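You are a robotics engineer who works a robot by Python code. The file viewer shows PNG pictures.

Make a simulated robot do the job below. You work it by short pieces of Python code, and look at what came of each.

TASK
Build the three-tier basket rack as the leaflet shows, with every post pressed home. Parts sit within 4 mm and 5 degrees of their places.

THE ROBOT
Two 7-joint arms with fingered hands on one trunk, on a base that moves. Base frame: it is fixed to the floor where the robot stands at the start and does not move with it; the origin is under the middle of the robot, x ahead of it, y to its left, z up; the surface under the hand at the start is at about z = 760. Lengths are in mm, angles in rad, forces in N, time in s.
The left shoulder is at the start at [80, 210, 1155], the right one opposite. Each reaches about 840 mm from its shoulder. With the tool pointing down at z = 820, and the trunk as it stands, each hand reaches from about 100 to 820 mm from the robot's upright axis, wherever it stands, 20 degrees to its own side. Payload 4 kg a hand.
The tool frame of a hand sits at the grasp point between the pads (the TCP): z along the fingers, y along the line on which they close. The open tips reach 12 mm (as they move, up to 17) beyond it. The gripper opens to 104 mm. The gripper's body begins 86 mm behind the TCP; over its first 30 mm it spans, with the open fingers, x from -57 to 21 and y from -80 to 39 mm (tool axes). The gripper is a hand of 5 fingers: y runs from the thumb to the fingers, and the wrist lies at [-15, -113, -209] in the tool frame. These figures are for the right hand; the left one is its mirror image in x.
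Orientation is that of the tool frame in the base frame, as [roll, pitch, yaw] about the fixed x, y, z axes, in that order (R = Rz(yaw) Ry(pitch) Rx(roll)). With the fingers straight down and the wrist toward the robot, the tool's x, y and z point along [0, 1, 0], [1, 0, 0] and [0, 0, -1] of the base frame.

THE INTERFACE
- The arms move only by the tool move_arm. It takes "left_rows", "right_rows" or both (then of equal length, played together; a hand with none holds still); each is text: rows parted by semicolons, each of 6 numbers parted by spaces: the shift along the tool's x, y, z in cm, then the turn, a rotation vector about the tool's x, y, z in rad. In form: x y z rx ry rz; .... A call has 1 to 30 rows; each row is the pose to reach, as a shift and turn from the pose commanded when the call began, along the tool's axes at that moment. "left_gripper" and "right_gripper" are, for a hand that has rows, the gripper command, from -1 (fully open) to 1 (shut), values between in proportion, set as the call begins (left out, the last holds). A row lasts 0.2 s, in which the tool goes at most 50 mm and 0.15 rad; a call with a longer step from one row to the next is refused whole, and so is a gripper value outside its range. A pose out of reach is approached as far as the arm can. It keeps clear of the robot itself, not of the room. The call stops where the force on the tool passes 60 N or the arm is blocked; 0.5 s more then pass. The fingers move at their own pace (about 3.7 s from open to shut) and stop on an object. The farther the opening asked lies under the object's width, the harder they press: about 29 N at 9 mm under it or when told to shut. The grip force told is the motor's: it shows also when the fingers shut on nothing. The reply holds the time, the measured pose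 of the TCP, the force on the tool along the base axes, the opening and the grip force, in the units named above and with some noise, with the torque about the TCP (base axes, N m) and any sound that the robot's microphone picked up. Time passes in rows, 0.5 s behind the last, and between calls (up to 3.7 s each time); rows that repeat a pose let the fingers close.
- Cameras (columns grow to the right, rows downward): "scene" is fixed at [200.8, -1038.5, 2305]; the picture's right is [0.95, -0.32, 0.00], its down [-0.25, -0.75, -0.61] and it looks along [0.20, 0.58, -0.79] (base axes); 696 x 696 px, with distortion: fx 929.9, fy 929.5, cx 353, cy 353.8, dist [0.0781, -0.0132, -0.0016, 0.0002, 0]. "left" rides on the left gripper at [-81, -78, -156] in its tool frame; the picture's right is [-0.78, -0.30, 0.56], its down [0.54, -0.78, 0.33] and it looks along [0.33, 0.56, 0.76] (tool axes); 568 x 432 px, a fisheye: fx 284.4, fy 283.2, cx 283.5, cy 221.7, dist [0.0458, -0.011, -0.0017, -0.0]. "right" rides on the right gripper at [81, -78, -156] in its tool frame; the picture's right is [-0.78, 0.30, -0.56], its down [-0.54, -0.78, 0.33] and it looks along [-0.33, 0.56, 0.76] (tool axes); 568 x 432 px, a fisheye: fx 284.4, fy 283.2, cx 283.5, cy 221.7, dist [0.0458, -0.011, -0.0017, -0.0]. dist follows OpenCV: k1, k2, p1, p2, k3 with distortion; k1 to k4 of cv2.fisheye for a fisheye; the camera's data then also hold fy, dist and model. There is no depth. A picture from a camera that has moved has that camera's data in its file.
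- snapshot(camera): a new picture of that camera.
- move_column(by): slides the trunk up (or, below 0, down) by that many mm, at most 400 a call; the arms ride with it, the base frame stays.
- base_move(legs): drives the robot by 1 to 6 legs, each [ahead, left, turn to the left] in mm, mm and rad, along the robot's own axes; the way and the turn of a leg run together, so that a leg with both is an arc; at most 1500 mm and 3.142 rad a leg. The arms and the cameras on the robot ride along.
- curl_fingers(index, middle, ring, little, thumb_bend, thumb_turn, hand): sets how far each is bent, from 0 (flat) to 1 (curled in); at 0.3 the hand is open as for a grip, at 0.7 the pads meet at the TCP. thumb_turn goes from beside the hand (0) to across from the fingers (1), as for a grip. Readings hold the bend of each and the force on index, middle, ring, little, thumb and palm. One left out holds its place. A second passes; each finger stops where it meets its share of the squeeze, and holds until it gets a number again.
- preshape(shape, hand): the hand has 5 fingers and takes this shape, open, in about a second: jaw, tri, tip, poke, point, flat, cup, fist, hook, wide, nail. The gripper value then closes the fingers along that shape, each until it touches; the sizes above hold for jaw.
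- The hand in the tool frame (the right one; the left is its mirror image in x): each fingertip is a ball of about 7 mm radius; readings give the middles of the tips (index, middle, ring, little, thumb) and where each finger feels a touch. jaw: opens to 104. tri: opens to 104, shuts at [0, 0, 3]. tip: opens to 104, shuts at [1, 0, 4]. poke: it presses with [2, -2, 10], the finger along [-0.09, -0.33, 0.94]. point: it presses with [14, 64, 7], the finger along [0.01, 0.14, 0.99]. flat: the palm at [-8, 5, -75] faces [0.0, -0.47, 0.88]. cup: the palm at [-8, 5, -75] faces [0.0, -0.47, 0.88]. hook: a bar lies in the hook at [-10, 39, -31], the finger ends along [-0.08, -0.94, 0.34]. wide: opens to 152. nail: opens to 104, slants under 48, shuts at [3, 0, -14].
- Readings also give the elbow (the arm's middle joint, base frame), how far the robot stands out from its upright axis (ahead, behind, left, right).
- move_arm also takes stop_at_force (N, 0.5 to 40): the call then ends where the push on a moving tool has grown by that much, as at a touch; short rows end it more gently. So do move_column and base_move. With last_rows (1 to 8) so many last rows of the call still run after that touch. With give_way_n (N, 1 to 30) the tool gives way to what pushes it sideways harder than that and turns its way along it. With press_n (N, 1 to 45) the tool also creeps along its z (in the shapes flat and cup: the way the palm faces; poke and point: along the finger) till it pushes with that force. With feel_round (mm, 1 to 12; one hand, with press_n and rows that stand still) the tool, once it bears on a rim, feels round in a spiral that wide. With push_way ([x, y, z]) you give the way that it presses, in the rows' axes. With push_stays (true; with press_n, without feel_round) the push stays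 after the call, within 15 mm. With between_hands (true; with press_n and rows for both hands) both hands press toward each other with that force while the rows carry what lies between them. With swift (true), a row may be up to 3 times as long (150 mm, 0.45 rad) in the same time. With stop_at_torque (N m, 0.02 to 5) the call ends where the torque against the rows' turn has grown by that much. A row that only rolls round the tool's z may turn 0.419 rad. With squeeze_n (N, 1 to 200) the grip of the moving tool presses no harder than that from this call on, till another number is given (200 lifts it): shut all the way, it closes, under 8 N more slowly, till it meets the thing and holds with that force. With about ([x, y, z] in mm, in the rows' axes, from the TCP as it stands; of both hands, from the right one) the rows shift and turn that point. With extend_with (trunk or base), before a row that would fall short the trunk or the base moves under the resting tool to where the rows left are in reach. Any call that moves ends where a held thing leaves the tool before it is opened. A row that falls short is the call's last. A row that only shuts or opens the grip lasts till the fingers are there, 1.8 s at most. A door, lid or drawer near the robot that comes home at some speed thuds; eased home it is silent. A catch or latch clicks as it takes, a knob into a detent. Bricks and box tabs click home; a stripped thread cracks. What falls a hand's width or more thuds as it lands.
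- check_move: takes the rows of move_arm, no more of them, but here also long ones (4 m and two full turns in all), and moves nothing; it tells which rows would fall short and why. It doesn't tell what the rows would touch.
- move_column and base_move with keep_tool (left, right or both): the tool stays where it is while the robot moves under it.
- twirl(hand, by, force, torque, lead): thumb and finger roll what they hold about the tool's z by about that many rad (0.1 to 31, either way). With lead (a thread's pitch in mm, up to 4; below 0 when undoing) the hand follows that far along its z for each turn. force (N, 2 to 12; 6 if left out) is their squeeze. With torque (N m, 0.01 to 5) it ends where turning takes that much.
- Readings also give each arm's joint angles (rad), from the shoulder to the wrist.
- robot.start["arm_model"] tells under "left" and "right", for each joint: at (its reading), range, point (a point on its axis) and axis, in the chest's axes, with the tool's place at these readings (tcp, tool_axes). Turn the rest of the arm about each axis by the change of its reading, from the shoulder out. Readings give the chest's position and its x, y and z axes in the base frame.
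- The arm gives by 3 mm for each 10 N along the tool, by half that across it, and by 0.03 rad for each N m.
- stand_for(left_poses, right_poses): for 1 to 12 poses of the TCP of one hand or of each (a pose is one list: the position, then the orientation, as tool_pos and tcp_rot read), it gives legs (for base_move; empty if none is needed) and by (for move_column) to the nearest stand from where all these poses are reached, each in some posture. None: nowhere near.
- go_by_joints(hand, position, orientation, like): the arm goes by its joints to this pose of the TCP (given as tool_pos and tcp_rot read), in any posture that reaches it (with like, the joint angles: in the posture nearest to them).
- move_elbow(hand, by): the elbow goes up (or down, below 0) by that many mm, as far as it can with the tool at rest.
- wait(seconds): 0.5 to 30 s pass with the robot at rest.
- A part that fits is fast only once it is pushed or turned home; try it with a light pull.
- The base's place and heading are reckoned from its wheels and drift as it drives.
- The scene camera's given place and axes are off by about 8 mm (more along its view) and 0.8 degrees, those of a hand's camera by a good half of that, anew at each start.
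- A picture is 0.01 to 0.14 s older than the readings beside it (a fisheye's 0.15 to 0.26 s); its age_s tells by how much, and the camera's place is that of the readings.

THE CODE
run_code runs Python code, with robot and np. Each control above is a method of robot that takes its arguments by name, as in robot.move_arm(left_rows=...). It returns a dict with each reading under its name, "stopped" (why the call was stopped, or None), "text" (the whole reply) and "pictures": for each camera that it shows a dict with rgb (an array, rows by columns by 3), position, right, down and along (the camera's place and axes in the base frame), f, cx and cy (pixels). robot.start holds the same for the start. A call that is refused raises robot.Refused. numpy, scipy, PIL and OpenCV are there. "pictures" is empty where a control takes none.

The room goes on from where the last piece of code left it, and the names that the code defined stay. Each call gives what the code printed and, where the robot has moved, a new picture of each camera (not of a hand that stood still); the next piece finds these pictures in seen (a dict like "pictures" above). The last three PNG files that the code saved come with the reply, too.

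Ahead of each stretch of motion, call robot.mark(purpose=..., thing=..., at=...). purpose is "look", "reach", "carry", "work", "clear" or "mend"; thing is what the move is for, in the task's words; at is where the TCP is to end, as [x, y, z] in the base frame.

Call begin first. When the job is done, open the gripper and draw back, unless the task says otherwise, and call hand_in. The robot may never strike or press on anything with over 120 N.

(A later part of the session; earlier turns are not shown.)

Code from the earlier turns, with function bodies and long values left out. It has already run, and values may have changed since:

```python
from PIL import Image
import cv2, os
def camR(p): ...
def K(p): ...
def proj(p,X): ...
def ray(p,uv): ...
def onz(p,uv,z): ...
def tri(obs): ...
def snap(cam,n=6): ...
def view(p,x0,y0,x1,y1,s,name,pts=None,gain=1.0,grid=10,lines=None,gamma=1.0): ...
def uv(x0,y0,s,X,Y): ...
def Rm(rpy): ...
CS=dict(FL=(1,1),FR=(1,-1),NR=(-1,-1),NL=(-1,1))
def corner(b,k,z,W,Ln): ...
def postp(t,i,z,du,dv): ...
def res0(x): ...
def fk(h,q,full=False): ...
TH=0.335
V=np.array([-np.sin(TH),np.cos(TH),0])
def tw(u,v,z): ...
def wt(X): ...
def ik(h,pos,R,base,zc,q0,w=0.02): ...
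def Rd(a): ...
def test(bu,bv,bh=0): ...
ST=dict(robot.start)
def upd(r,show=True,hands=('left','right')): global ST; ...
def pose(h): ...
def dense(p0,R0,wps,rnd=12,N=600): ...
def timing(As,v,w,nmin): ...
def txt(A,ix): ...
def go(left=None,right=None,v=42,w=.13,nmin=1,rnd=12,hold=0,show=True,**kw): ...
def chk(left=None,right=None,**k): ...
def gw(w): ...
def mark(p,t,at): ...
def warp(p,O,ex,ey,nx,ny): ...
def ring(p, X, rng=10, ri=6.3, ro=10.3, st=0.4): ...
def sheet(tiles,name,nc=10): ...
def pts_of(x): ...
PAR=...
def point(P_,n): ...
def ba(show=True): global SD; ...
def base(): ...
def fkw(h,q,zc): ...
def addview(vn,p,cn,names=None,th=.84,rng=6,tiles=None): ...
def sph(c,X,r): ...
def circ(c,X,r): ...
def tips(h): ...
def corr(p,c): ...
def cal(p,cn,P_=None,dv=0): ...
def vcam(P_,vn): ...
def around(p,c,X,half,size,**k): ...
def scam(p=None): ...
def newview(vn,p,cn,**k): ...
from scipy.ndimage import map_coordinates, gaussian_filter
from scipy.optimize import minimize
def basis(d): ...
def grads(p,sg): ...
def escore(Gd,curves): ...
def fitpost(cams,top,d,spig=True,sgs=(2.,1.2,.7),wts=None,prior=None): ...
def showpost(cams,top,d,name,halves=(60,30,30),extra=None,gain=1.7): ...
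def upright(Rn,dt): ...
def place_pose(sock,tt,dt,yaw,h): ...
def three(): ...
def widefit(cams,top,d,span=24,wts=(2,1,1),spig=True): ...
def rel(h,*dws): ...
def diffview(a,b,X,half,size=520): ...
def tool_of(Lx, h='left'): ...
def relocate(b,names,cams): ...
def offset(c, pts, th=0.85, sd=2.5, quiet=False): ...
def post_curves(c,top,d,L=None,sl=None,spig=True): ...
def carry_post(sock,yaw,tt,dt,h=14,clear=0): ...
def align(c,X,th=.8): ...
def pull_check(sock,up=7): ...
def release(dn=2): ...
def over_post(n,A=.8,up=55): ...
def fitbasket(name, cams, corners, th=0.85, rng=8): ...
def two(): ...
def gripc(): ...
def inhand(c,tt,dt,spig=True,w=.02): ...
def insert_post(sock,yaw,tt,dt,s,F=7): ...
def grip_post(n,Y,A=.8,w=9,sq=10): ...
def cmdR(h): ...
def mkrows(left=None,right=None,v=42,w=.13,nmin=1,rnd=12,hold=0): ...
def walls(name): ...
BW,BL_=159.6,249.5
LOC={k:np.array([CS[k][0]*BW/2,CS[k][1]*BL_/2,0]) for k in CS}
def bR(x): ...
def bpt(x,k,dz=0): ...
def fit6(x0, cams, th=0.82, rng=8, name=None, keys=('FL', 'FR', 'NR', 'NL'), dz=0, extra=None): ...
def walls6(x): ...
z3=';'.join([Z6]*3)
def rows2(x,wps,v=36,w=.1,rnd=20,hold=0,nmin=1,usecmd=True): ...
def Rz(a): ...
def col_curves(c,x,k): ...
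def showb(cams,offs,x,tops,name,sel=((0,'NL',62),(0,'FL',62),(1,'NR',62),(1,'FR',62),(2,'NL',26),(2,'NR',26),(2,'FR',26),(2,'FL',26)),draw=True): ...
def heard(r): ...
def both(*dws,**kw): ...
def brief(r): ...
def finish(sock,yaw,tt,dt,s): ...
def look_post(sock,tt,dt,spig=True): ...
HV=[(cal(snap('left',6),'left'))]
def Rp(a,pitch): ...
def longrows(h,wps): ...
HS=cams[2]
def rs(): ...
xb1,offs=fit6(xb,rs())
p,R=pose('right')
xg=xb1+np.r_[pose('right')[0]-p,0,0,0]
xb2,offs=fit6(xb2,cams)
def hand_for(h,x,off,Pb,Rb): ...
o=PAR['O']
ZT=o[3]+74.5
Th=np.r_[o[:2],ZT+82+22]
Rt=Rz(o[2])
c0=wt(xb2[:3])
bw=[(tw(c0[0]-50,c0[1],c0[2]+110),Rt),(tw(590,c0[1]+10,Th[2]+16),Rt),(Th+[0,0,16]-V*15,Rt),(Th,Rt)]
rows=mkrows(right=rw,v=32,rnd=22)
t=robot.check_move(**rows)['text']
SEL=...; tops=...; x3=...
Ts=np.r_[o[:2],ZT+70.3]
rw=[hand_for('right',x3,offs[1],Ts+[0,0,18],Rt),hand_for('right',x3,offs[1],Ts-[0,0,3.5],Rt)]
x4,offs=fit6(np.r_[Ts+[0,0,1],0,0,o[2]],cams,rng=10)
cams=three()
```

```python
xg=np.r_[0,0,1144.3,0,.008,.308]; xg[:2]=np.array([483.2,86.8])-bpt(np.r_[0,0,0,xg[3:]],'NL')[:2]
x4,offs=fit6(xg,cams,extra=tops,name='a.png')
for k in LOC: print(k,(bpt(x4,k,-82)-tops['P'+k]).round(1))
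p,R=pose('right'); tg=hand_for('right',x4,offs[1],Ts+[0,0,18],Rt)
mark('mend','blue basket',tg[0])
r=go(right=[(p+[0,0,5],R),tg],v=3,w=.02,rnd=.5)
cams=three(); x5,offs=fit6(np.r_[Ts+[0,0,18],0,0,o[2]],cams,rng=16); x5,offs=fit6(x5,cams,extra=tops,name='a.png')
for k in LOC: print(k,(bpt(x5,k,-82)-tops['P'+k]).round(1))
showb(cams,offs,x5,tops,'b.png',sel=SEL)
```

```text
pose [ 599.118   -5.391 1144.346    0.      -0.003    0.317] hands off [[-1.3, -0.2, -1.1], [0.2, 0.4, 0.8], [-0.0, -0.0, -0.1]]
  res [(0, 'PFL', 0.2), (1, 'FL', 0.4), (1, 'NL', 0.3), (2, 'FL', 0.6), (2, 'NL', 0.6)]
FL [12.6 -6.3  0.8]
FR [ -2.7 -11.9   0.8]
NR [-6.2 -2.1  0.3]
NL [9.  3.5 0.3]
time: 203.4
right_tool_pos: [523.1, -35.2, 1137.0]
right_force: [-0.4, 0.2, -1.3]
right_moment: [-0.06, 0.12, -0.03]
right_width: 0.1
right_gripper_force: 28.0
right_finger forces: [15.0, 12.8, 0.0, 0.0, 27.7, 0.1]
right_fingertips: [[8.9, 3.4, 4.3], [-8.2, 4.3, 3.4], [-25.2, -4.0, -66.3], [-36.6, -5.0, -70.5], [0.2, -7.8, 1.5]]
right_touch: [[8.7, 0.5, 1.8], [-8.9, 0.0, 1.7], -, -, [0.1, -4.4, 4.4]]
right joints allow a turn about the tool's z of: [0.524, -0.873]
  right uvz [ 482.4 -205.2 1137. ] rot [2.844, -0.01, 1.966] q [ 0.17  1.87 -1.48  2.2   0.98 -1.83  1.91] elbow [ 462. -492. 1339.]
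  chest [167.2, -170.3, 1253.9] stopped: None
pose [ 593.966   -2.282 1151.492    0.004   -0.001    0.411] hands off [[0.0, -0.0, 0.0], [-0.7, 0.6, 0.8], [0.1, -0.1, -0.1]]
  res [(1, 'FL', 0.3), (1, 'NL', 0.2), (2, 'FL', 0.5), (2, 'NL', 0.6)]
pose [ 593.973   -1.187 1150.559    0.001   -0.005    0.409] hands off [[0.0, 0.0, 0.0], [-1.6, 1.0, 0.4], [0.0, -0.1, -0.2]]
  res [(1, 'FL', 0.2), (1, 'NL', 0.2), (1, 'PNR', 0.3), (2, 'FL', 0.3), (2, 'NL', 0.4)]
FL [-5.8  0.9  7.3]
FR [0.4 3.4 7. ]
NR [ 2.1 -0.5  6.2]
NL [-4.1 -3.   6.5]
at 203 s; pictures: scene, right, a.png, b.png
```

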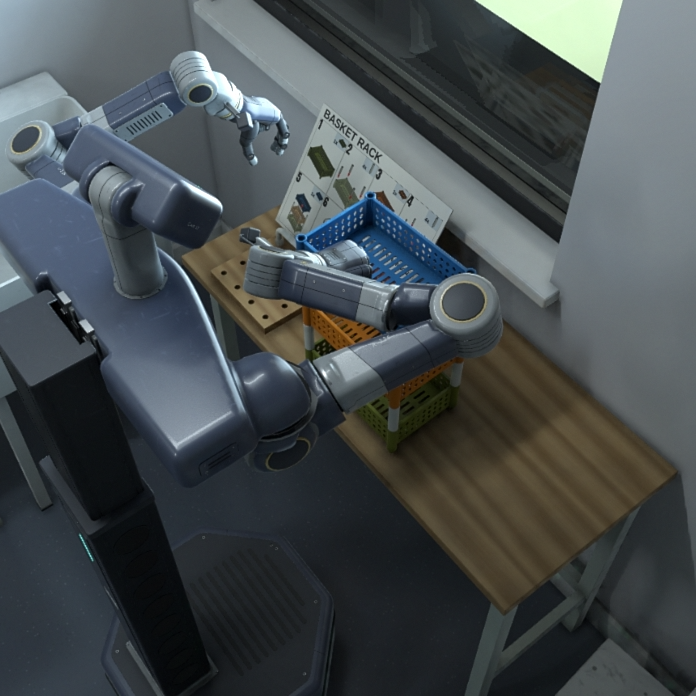

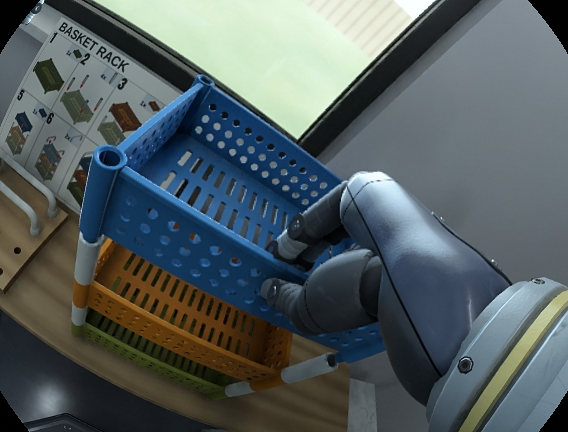

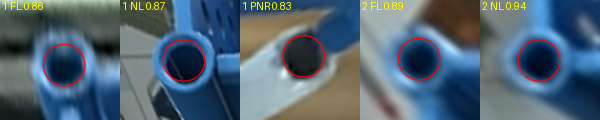

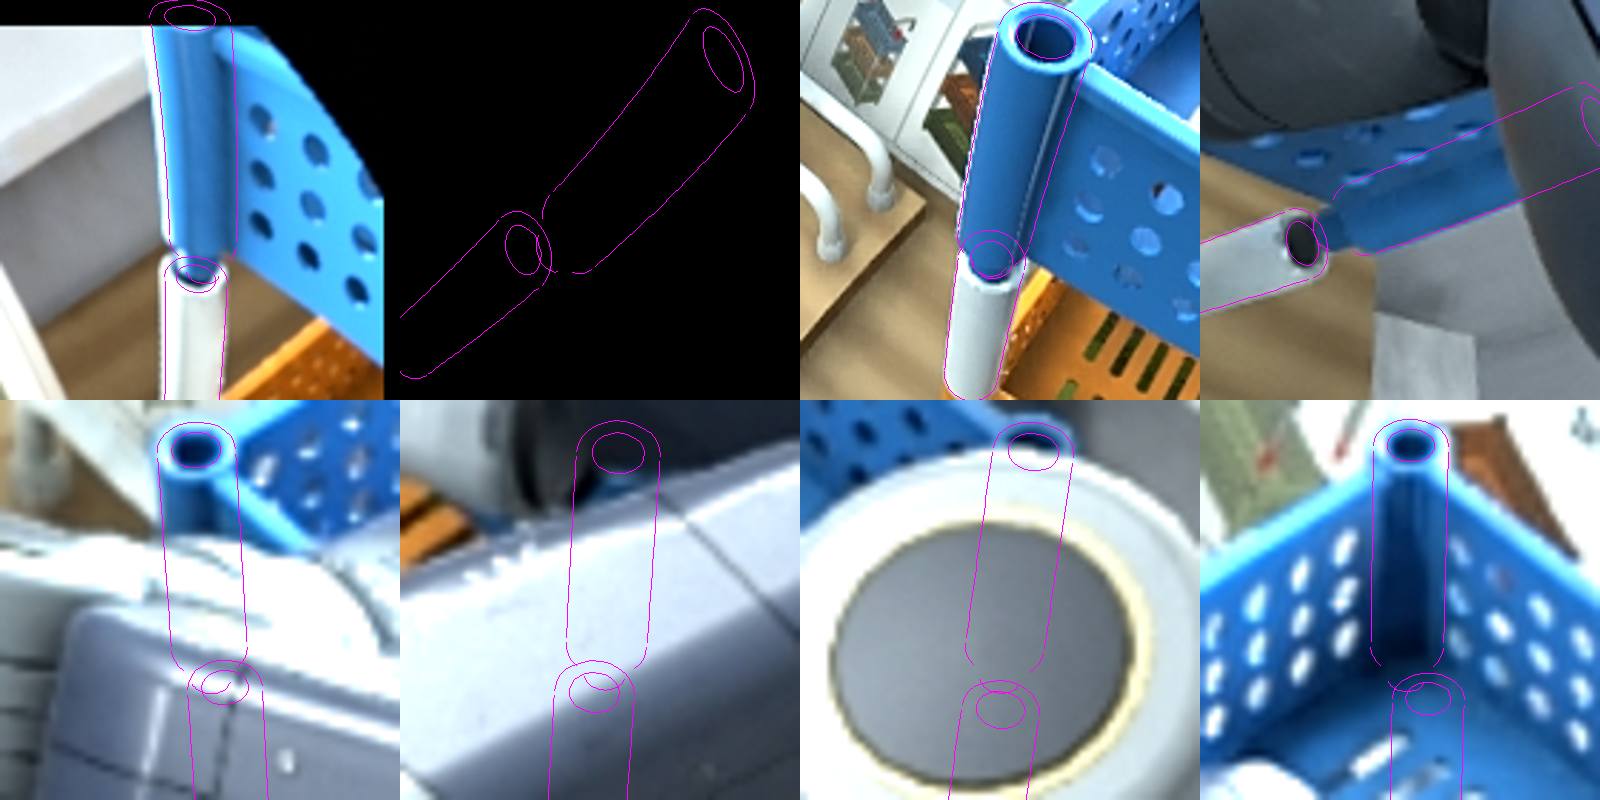

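```python
tg=hand_for('right',x5,offs[1],Ts+[0,0,14.5],Rt)
mark('mend','blue basket',tg[0])
r=go(right=[tg],v=3,w=.02,show=False); brief(r); print(r['right_tcp_rot'],r['right_finger forces'])
def measure_blue(xg):
    cams=three(); x,offs=fit6(xg,cams,rng=14); x,offs=fit6(x,cams,extra=tops)
    for k in LOC: print(k,(bpt(x,k,-82)-tops['P'+k]).round(1))
    print('yaw in hand',x[5]-(ST['right_tcp_rot'][2]-np.pi/2))
    showb(cams,offs,x,tops,'b.png',sel=((0,'FL',50),(1,'FL',40),(1,'NL',70),(1,'NR',40),(2,'NL',28),(2,'NR',28),(2,'FR',28),(2,'FL',28)))
    return cams,x,offs
cams,x6,offs=measure_blue(np.r_[Ts+[0,0,14.5],0,0,o[2]])
```

```text
204.6 [('left', [473.3, 343.5, 1124.7], [0.0, 0.0, 0.9], 0.2), ('right', [523.8, -32.6, 1134.0], [-0.2, 0.1, -0.8], 28.2)] [] None
[2.847, -0.009, 1.944] [14.8, 12.8, 0.0, 0.0, 27.6, 0.1]
pose [ 596.754   -0.664 1147.452    0.003   -0.004    0.385] hands off [[0.0, -0.0, -0.0], [-0.2, 0.1, 0.5], [0.0, -0.0, -0.1]]
  res [(1, 'FL', 0.5), (1, 'NL', 0.3), (2, 'FL', 0.8), (2, 'NL', 0.8)]
pose [ 596.799   -0.626 1147.455    0.003   -0.004    0.385] hands off [[0.0, 0.0, 0.0], [-0.2, 0.1, 0.5], [0.0, -0.0, -0.1]]
  res [(1, 'FL', 0.5), (1, 'NL', 0.3), (2, 'FL', 0.7), (2, 'NL', 0.7)]
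FL [0.4 0.9 4.3]
FR [1.1 1.2 3.6]
NR [1.4 0.7 3. ]
NL [0.6 0.4 3.7]
yaw in hand 0.01213865487758986
at 205 s; pictures: scene, b.png
```

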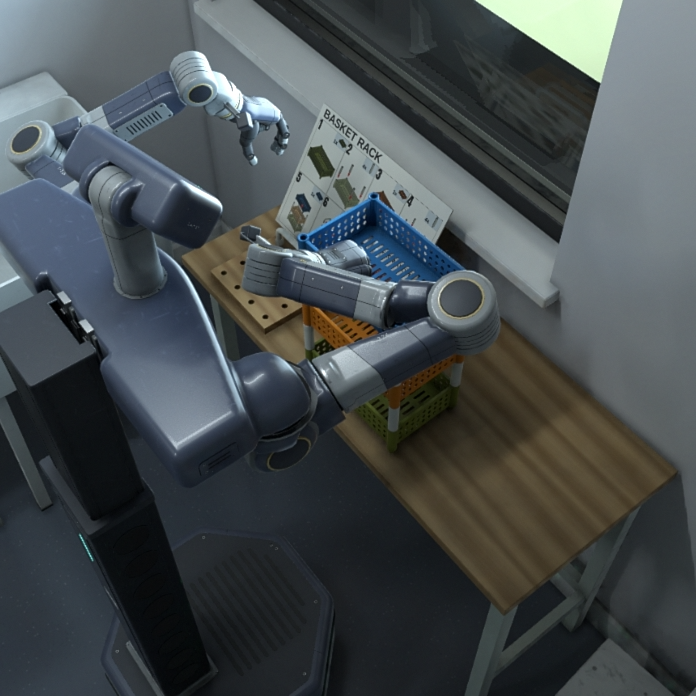

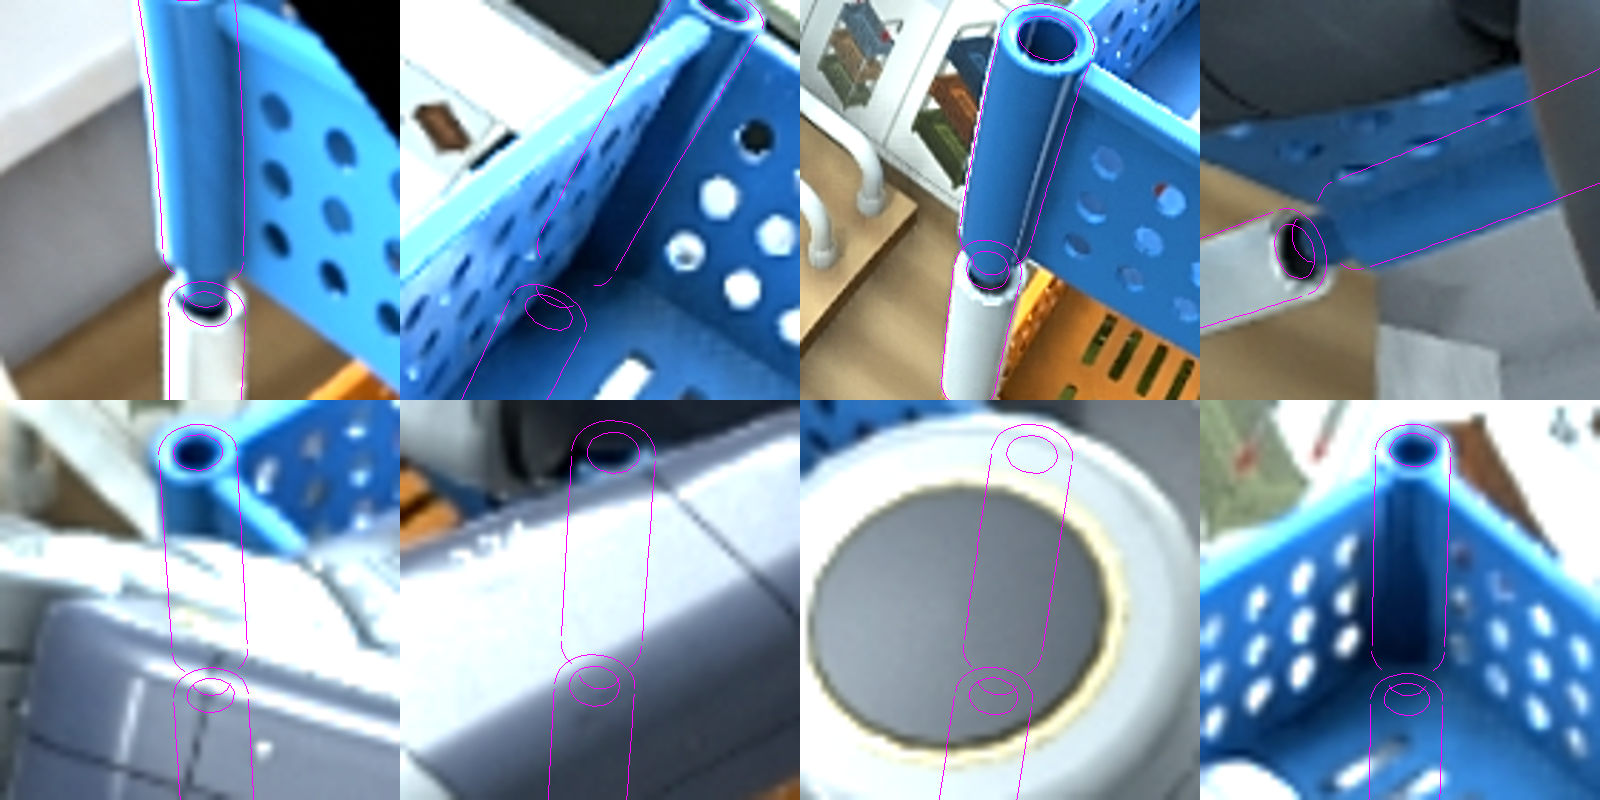

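```python
p,R=pose('right'); mark('work','blue basket',p-[0,0,16])
r=upd(robot.move_arm(right_rows=rel('right',*[(-.6,-.5,-z) for z in (2.5,6,9.5,13,15.5,17.5,18.5)]),stop_at_force=7),hands=['right'])
cams,x7,offs=measure_blue(x6+np.r_[pose('right')[0]-p,0,0,0])
showb(cams,offs,x7,tops,'b.png',sel=((0,'FL',50),(1,'FL',40),(1,'NL',70),(1,'NR',40),(2,'NL',28),(2,'NR',28),(2,'FR',28),(2,'FL',28)),draw=False)
```

```text
time: 206.3
right_tool_pos: [524.4, -32.5, 1117.1]
right_force: [0.7, 1.8, 2.7]
right_moment: [-0.06, 0.14, 0.01]
right_width: 0.1
right_gripper_force: 28.4
right_finger forces: [15.6, 12.8, 0.0, 0.1, 28.0, 0.0]
right_fingertips: [[8.9, 3.4, 4.3], [-8.2, 4.3, 3.4], [-25.2, -4.0, -66.3], [-36.6, -5.0, -70.5], [0.2, -7.8, 1.5]]
right_touch: [[8.7, -0.2, 1.8], [-8.9, 0.1, 2.8], -, -, [0.0, -4.2, 4.0]]
right joints allow a turn about the tool's z of: [0.698, -0.698]
  right uvz [ 484.6 -203.1 1117.1] rot [2.844, -0.01, 1.944] q [ 0.14  1.83 -1.56  2.19  0.92 -1.83  1.96] elbow [ 470. -481. 1328.]
  chest [166.7, -169.9, 1253.1] stopped: None
pose [ 596.363   -2.284 1131.851    0.007   -0.001    0.384] hands off [[-0.6, -0.3, -0.6], [-0.5, 0.3, 0.5], [0.1, -0.0, 0.0]]
  res [(0, 'FL', 0.1), (1, 'FL', 0.2), (1, 'NL', 0.1), (2, 'FL', 0.1), (2, 'NL', 0.3)]
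pose [ 596.375   -2.287 1131.857    0.007   -0.001    0.384] hands off [[-0.7, -0.3, -0.7], [-0.6, 0.3, 0.5], [0.1, 0.0, 0.0]]
  res [(0, 'FL', 0.1), (1, 'FL', 0.2), (1, 'NL', 0.1), (2, 'FL', 0.1), (2, 'NL', 0.3)]
FL [ -0.3  -0.6 -11.1]
FR [  0.2  -0.4 -12.7]
NR [  0.4  -0.7 -12.8]
NL [ -0.1  -0.9 -11.1]
yaw in hand 0.010944792846849183
at 206 s; pictures: scene, right, b.png
```

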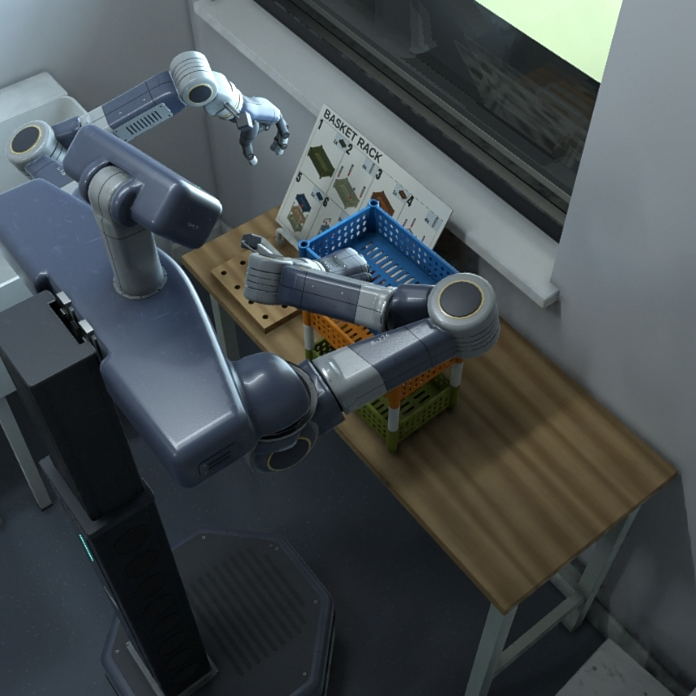

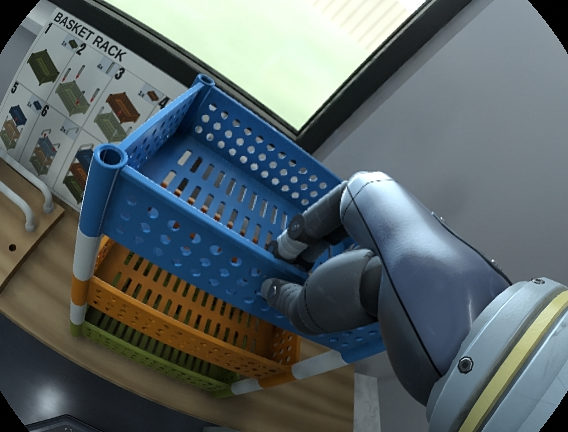

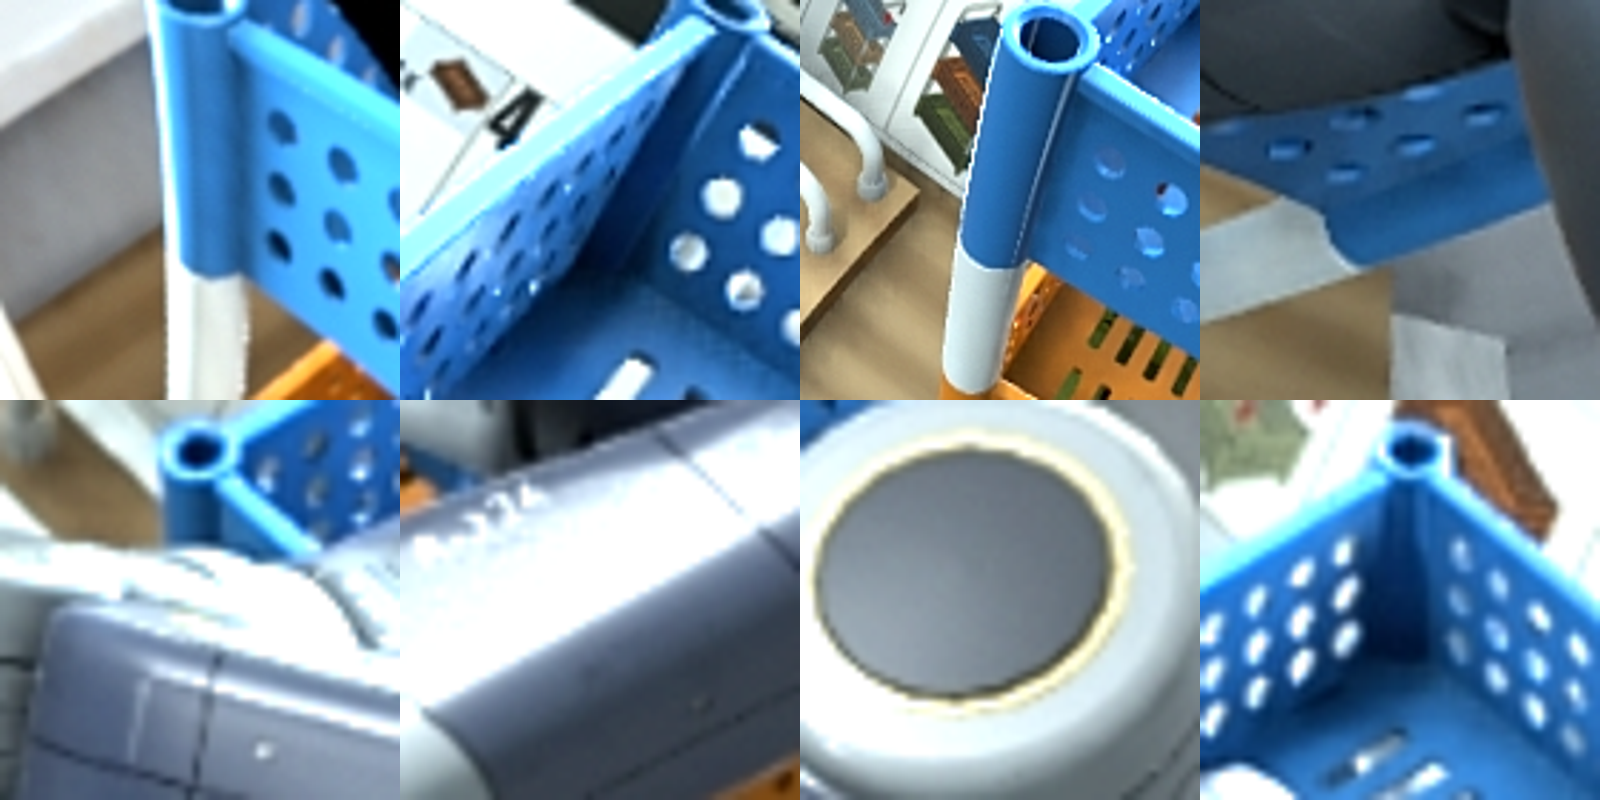

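```python
p,R=pose('right'); mark('clear','blue basket',p+[0,0,60])
r=upd(robot.move_arm(right_rows=rel('right',(0,0,1),(0,0,1),(0,0,1),(0,0,1)),right_gripper=gw(34)),hands=['right'])
tray=PAR['t']; TU=Rz(tray[2])[:,0]; TV=Rz(tray[2])[:,1]; ZTR=PAR['dim'][3]-74.5
HH,HRAD,HB_=42.,7.,18.
def handle_axis(x,n=26):
    # x: middle between the collar undersides, euler angles; local y along the bar
    t=np.linspace(0,np.pi/2,6); h=BW/2
    half=np.r_[np.c_[np.full(4,h),np.linspace(10,HH-HB_-2,4)],np.c_[h-HB_+HB_*np.cos(t),HH-HB_+HB_*np.sin(t)],np.c_[np.linspace(h-HB_-4,2,n//2),np.full(n//2,HH)]]
    yz=np.r_[half,half[::-1]*[-1,1]]; return x[:3]+np.c_[np.zeros(len(yz)),yz]@bR(x).T
def handle_curves(c,x,spig=False):
    A_=handle_axis(x); T_=np.gradient(A_,axis=0); N=np.cross(T_,A_-c['position']); N/=np.linalg.norm(N,axis=1)[:,None]
    out=[A_+HRAD*N,A_-HRAD*N]; Rb=bR(x); d=-Rb[:,2]
    for s_ in (1,-1):
        b0=x[:3]+s_*BW/2*Rb[:,1]; w=c['position']-b0; w-=(w@d)*d; a=w/np.linalg.norm(w); b=np.cross(d,a); t=np.linspace(-1.5,1.5,14)
        out.append(b0+9.4*(np.outer(np.cos(t),a)+np.outer(np.sin(t),b)))
        if spig: out.append(b0+11*d+5*(np.outer(np.cos(t),a)+np.outer(np.sin(t),b)))
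    return [proj(c,o_) for o_ in out]
hx=[np.r_[np.r_[tray[:2],ZTR]+TU*k,0,0,tray[2]] for k in (99.8,149.7)]
vs=[HV[0],HV[2],HV[3],HV[4],HS]
Image.fromarray(np.vstack([np.hstack([around(c,c,hx[0][:3]+TU*25+[0,0,20],h,560,gain=1.6,lines=handle_curves(c,hx[0])+handle_curves(c,hx[1])) for c,h in pr_]) for pr_ in (((vs[0],110),(vs[1],120)),((vs[3],70),(vs[4],50)))])).save('a.png')
```

```text
time: 207.6
right_tool_pos: [524.8, -32.9, 1116.4]
right_force: [0.0, -0.1, 0.2]
right_mean force: [-0.11, 0.06, 0.44]
right_moment: [-0.01, 0.0, -0.03]
right_width: 32.9
right_gripper_force: 0.1
right_finger forces: [0.1, 0.1, 0.0, 0.1, 0.1, 0.1]
right_fingertips: [[8.9, 23.6, 4.4], [-9.1, 24.0, 3.0], [-25.5, -6.6, -59.6], [-37.4, -8.0, -64.3], [0.9, -24.6, 3.4]]
right joints allow a turn about the tool's z of: [0.698, -0.698]
  right uvz [ 484.8 -203.6 1116.4] rot [2.845, -0.01, 1.942] q [ 0.14  1.84 -1.57  2.19  0.93 -1.83  1.97] elbow [ 467. -481. 1331.]
  chest [167.2, -169.8, 1253.5] stopped: None
at 208 s; pictures: scene, right, a.png
```

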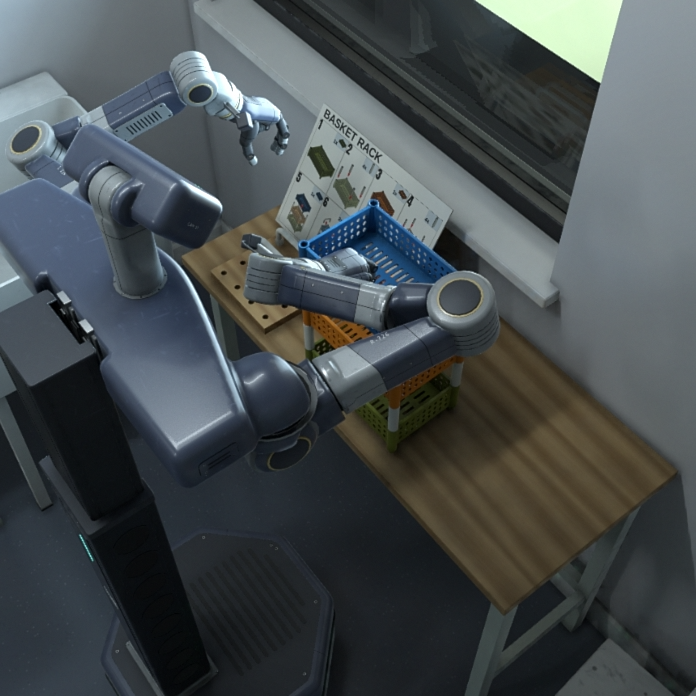

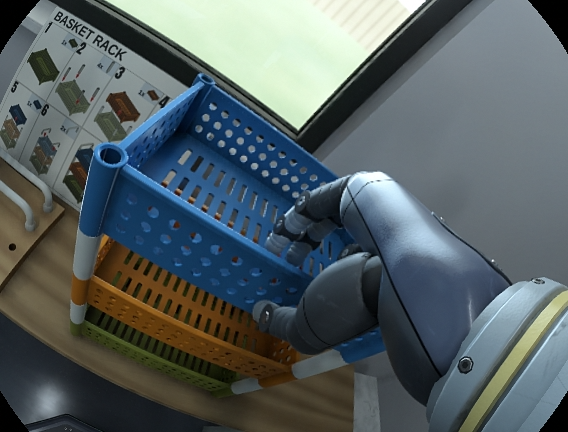

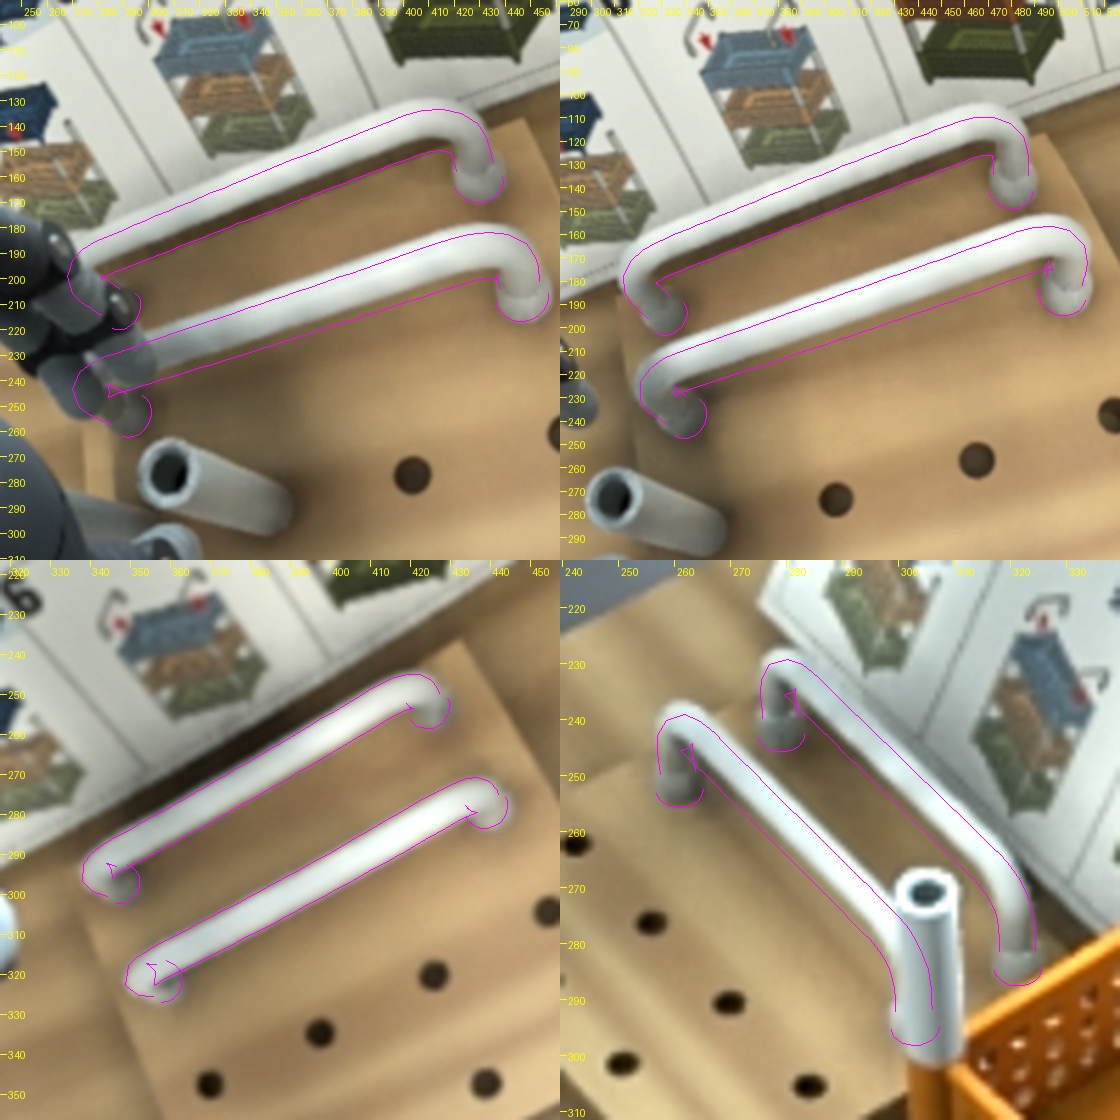

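```python
def fitdims(y):
    global HH,HRAD,HB_
    HH,HRAD,HB_=y[:3]; return -sum(escore(G_,handle_curves(c,hx[0]+np.r_[y[3:5],0,0,0,0])+handle_curves(c,hx[1]+np.r_[y[3:5],0,0,0,0])) for c,G_ in zip(vs,Gs))
y=np.array([48,7,18,0,0.])
for sg in (1.5,.8):
    Gs=[grads(c,sg) for c in vs]; y=minimize(fitdims,y,method='Nelder-Mead',options=dict(initial_simplex=np.vstack([y,y+np.eye(5)*.8]))).x
fitdims(y); print(y)
for h_ in hx: h_[:2]+=y[3:5]
aT=tray[2]-TH; HG=hx[0][:3]+[0,0,HH+3]
p,R=pose('left'); pr,Rr=pose('right')
lw=[(HG+[0,0,90],Rd(aT)),(HG+[0,0,32],Rd(aT))]
rw=[(pr+[0,0,45],Rr),(pr+[0,0,85]-V*5,None),(tw(520,-620,1270),Rd(1.35))]
rows=mkrows(left=lw,right=rw,rnd=10); t=robot.check_move(**rows)['text']; print(t[:300])
if t.startswith('every row'):
    mark('reach','handle',HG)
    r=upd(robot.move_arm(**rows,left_gripper=gw(34)),show=False); brief(r)
    cams=three(); xB,offs=fit6(x7,cams[1:],name='a.png')
    for k in LOC: print(k,(bpt(xB,k,-70.3)-tops['P'+k]).round(1))
    c=cams[0]; Image.fromarray(around(c,c,hx[0][:3]+[0,0,30],130,900,gain=1.7,lines=handle_curves(c,hx[0])+handle_curves(c,hx[1]))).save('b.png')
```

```text
[51.8763  6.5702 22.4037 -0.4813 -1.1945]
every row is in reach
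left fingertips at the last pose, as now bent (base frame): [[514.0, 347.0, 862.0], [508.0, 362.0, 862.0], [471.0, 366.0, 922.0], [466.0, 377.0, 928.0], [461.0, 337.0, 863.0]]
right fingertips at the last pose, as now bent (base frame): [[683.0, -392.0, 1266.0], [701.0, -390.0,
211.7 [('left', [486.0, 345.6, 865.9], [0.1, 0.1, 0.4], 0.1), ('right', [691.0, -406.9, 1268.4], [-0.5, -0.1, -0.2], 0.0)] [] None
pose [ 596.251   -0.241 1130.634   -0.      -0.003    0.381] hands off [[0.8, -1.0, -1.3], [-0.1, 0.1, 0.1]]
  res [(0, 'FR', 0.2), (0, 'NR', 0.2), (0, 'NL', 0.3), (1, 'FL', 0.1), (1, 'FR', 0.7), (1, 'NR', 0.5), (1, 'NL', 0.2)]
FL [ 0.5  0.9 -1.2]
FR [ 0.2  0.7 -1.2]
NR [ 0.1  0.9 -1.7]
NL [ 0.4  1.1 -1.8]
at 212 s; pictures: scene, right, left, a.png, b.png
```

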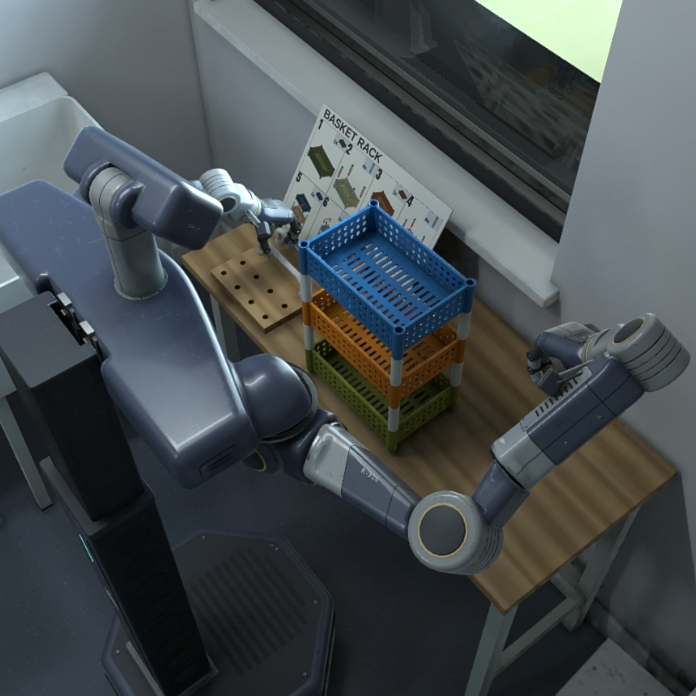

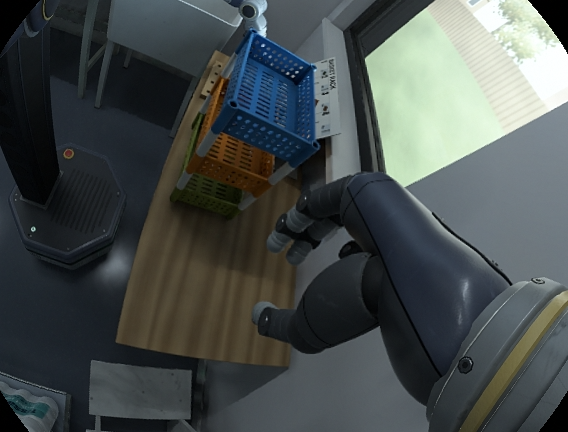

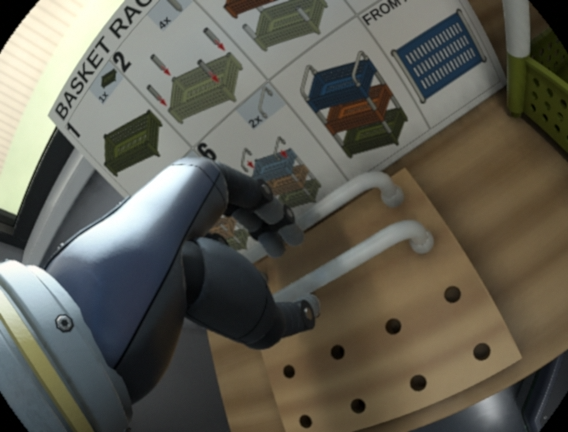

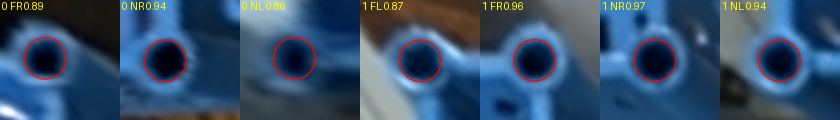

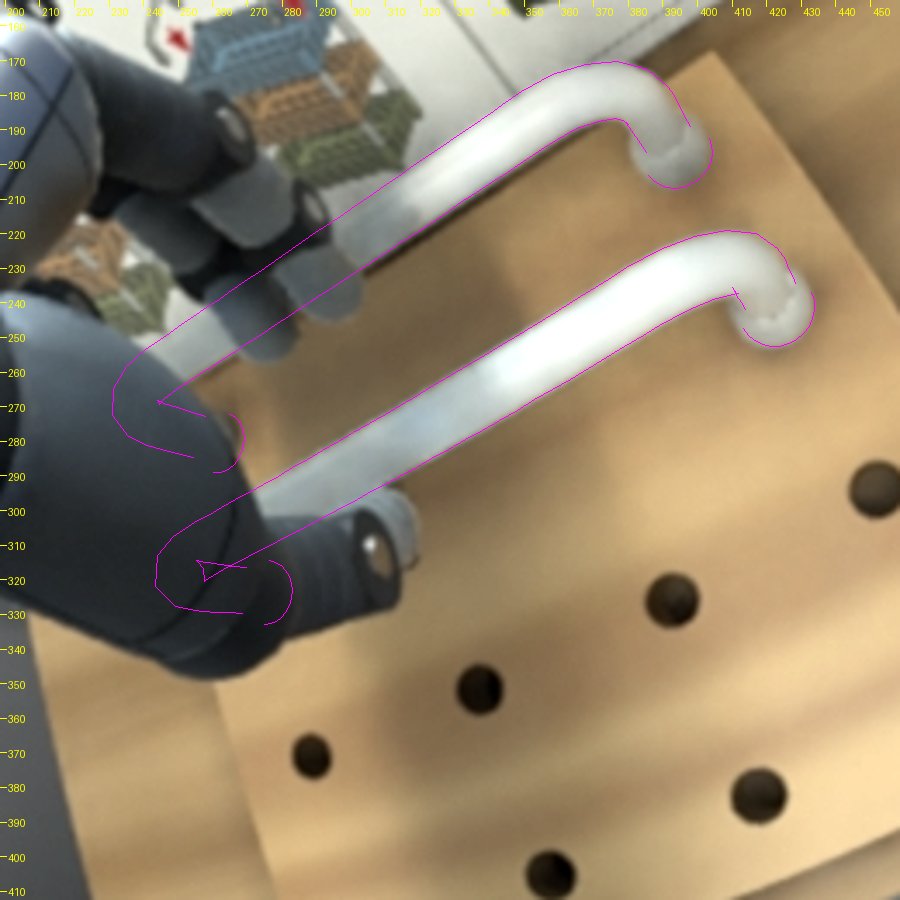

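```python
holes={'h%d'%i:np.r_[postp(tray,i,0,*PAR['dim'][4:6])[:2],ZTR] for i in range(8)}
def handmask(c):
    # pixels of the left picture that the hand may cover
    M=np.zeros((432,568),np.uint8); cv2.fillPoly(M,[np.array([(0,150),(215,150),(275,185),(303,220),(314,250),(314,305),(285,340),(190,432),(0,432)])],1); return M
HM=handmask(None)
def hscore(G_,c,x,spig,mask=None):
    cv=handle_curves(c,x,spig); Q=np.vstack(cv); Tn=np.vstack([np.gradient(q,axis=0) for q in cv]); Tn/=np.linalg.norm(Tn,axis=1)[:,None]+1e-9
    if mask is not None: Q,Tn=Q[mask],Tn[mask]
    g=np.array([[map_coordinates(G_[a][k],[Q[:,1],Q[:,0]],order=1) for k in range(3)] for a in range(2)])
    n=-g[0]*Tn[:,1]+g[1]*Tn[:,0]; m=n.mean(0); return np.sqrt(np.sqrt(m**2+4*((n-m)**2).sum(0))+.02).mean()
def vis(c,x,spig):
    Q=np.vstack(handle_curves(c,x,spig)).round().astype(int); return HM[np.clip(Q[:,1],0,431),np.clip(Q[:,0],0,567)]==0
def grip_handle(i):
    c=cal(snap('left',4),'left'); s,_=offset(c,holes,th=.8)
    x=hx[i]+np.r_[s,0,0,0]; m=vis(c,x,False); G_=grads(c,.9)
    e=minimize(lambda e:-hscore(G_,c,x+np.r_[e,0,0,0],False,m)+.01*e[2]**2,np.zeros(3),method='Nelder-Mead',options=dict(initial_simplex=np.vstack([np.zeros(3),np.eye(3)]))).x
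    x[:3]+=e; print('handle offset',(x-hx[i])[:3].round(1))
    HG=x[:3]+[0,0,HH+3]; mark('reach','handle',HG)
    r=go(left=[(HG+[0,0,22],Rd(aT)),(HG,Rd(aT))],v=12,rnd=3,show=False); p,R=pose('left'); print('bar in tool',((x[:3]+[0,0,HH]-p)@R).round(1),r['left_finger forces'])
    r=upd(robot.move_arm(left_rows=z3,left_gripper=gw(3),squeeze_n=11),hands=['left'])
    c=cal(snap('left',4),'left'); Image.fromarray(around(c,c,x[:3]+[0,0,30]-TV*20,120,800,gain=1.7,lines=handle_curves(c,x))).save('b.png')
    return x
xh=grip_handle(0)
```

```text
offset [-0.78 -0.04  0.69] [('h0', [-0.9, 0.4]), ('h1', [-0.8, 0.2]), ('h2', [-1.0, 0.1]), ('h3', [-1.1, -0.2]), ('h4', [-0.5, 0.5]), ('h5', [-0.6, 0.3]), ('h6', [-0.8, 0.3]), ('h7', [-0.9, -0.2])] res [-0.   0.3  0.1  0.3  0.3 -0.3 -0.5 -0.6  0.1  0.8  0.   0.7  0.4 -0.3 -0.7 -0.6]
handle offset [-0.5  0.5  0.7]
bar in tool [-0.1 -1.5  1.9] [0.1, 0.0, 0.0, 0.1, 0.0, 0.0]
time: 215.4
left_tool_pos: [486.6, 348.3, 832.9]
left_force: [0.8, 0.6, 0.3]
left_mean force: [0.04, -0.05, -0.03]
left_moment: [0.0, -0.03, -0.01]
left_width: 11.7
left_gripper_force: 10.9
left_finger forces: [4.7, 4.5, 0.1, 0.0, 9.3, 0.0]
left_fingertips: [[-8.8, 9.7, 3.0], [9.1, 9.6, 3.4], [25.0, -8.1, -63.2], [36.1, -8.0, -68.3], [-0.8, -12.8, 1.2]]
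left_touch: [[-9.1, 5.2, 3.6], [8.4, 5.3, 4.0], -, -, [0.0, -8.0, 2.2]]
left joints allow a turn about the tool's z of: [2.793, -3.142]
  left uvz [574.1 169.  832.9] rot [3.138, 0.001, 1.921] q [ 1.53  0.93 -1.75  1.56  0.8  -0.78  0.2 ] elbow [ 164.  234. 1078.]
  chest [168.0, -171.3, 1254.2] stopped: None
at 215 s; pictures: scene, left, b.png
```

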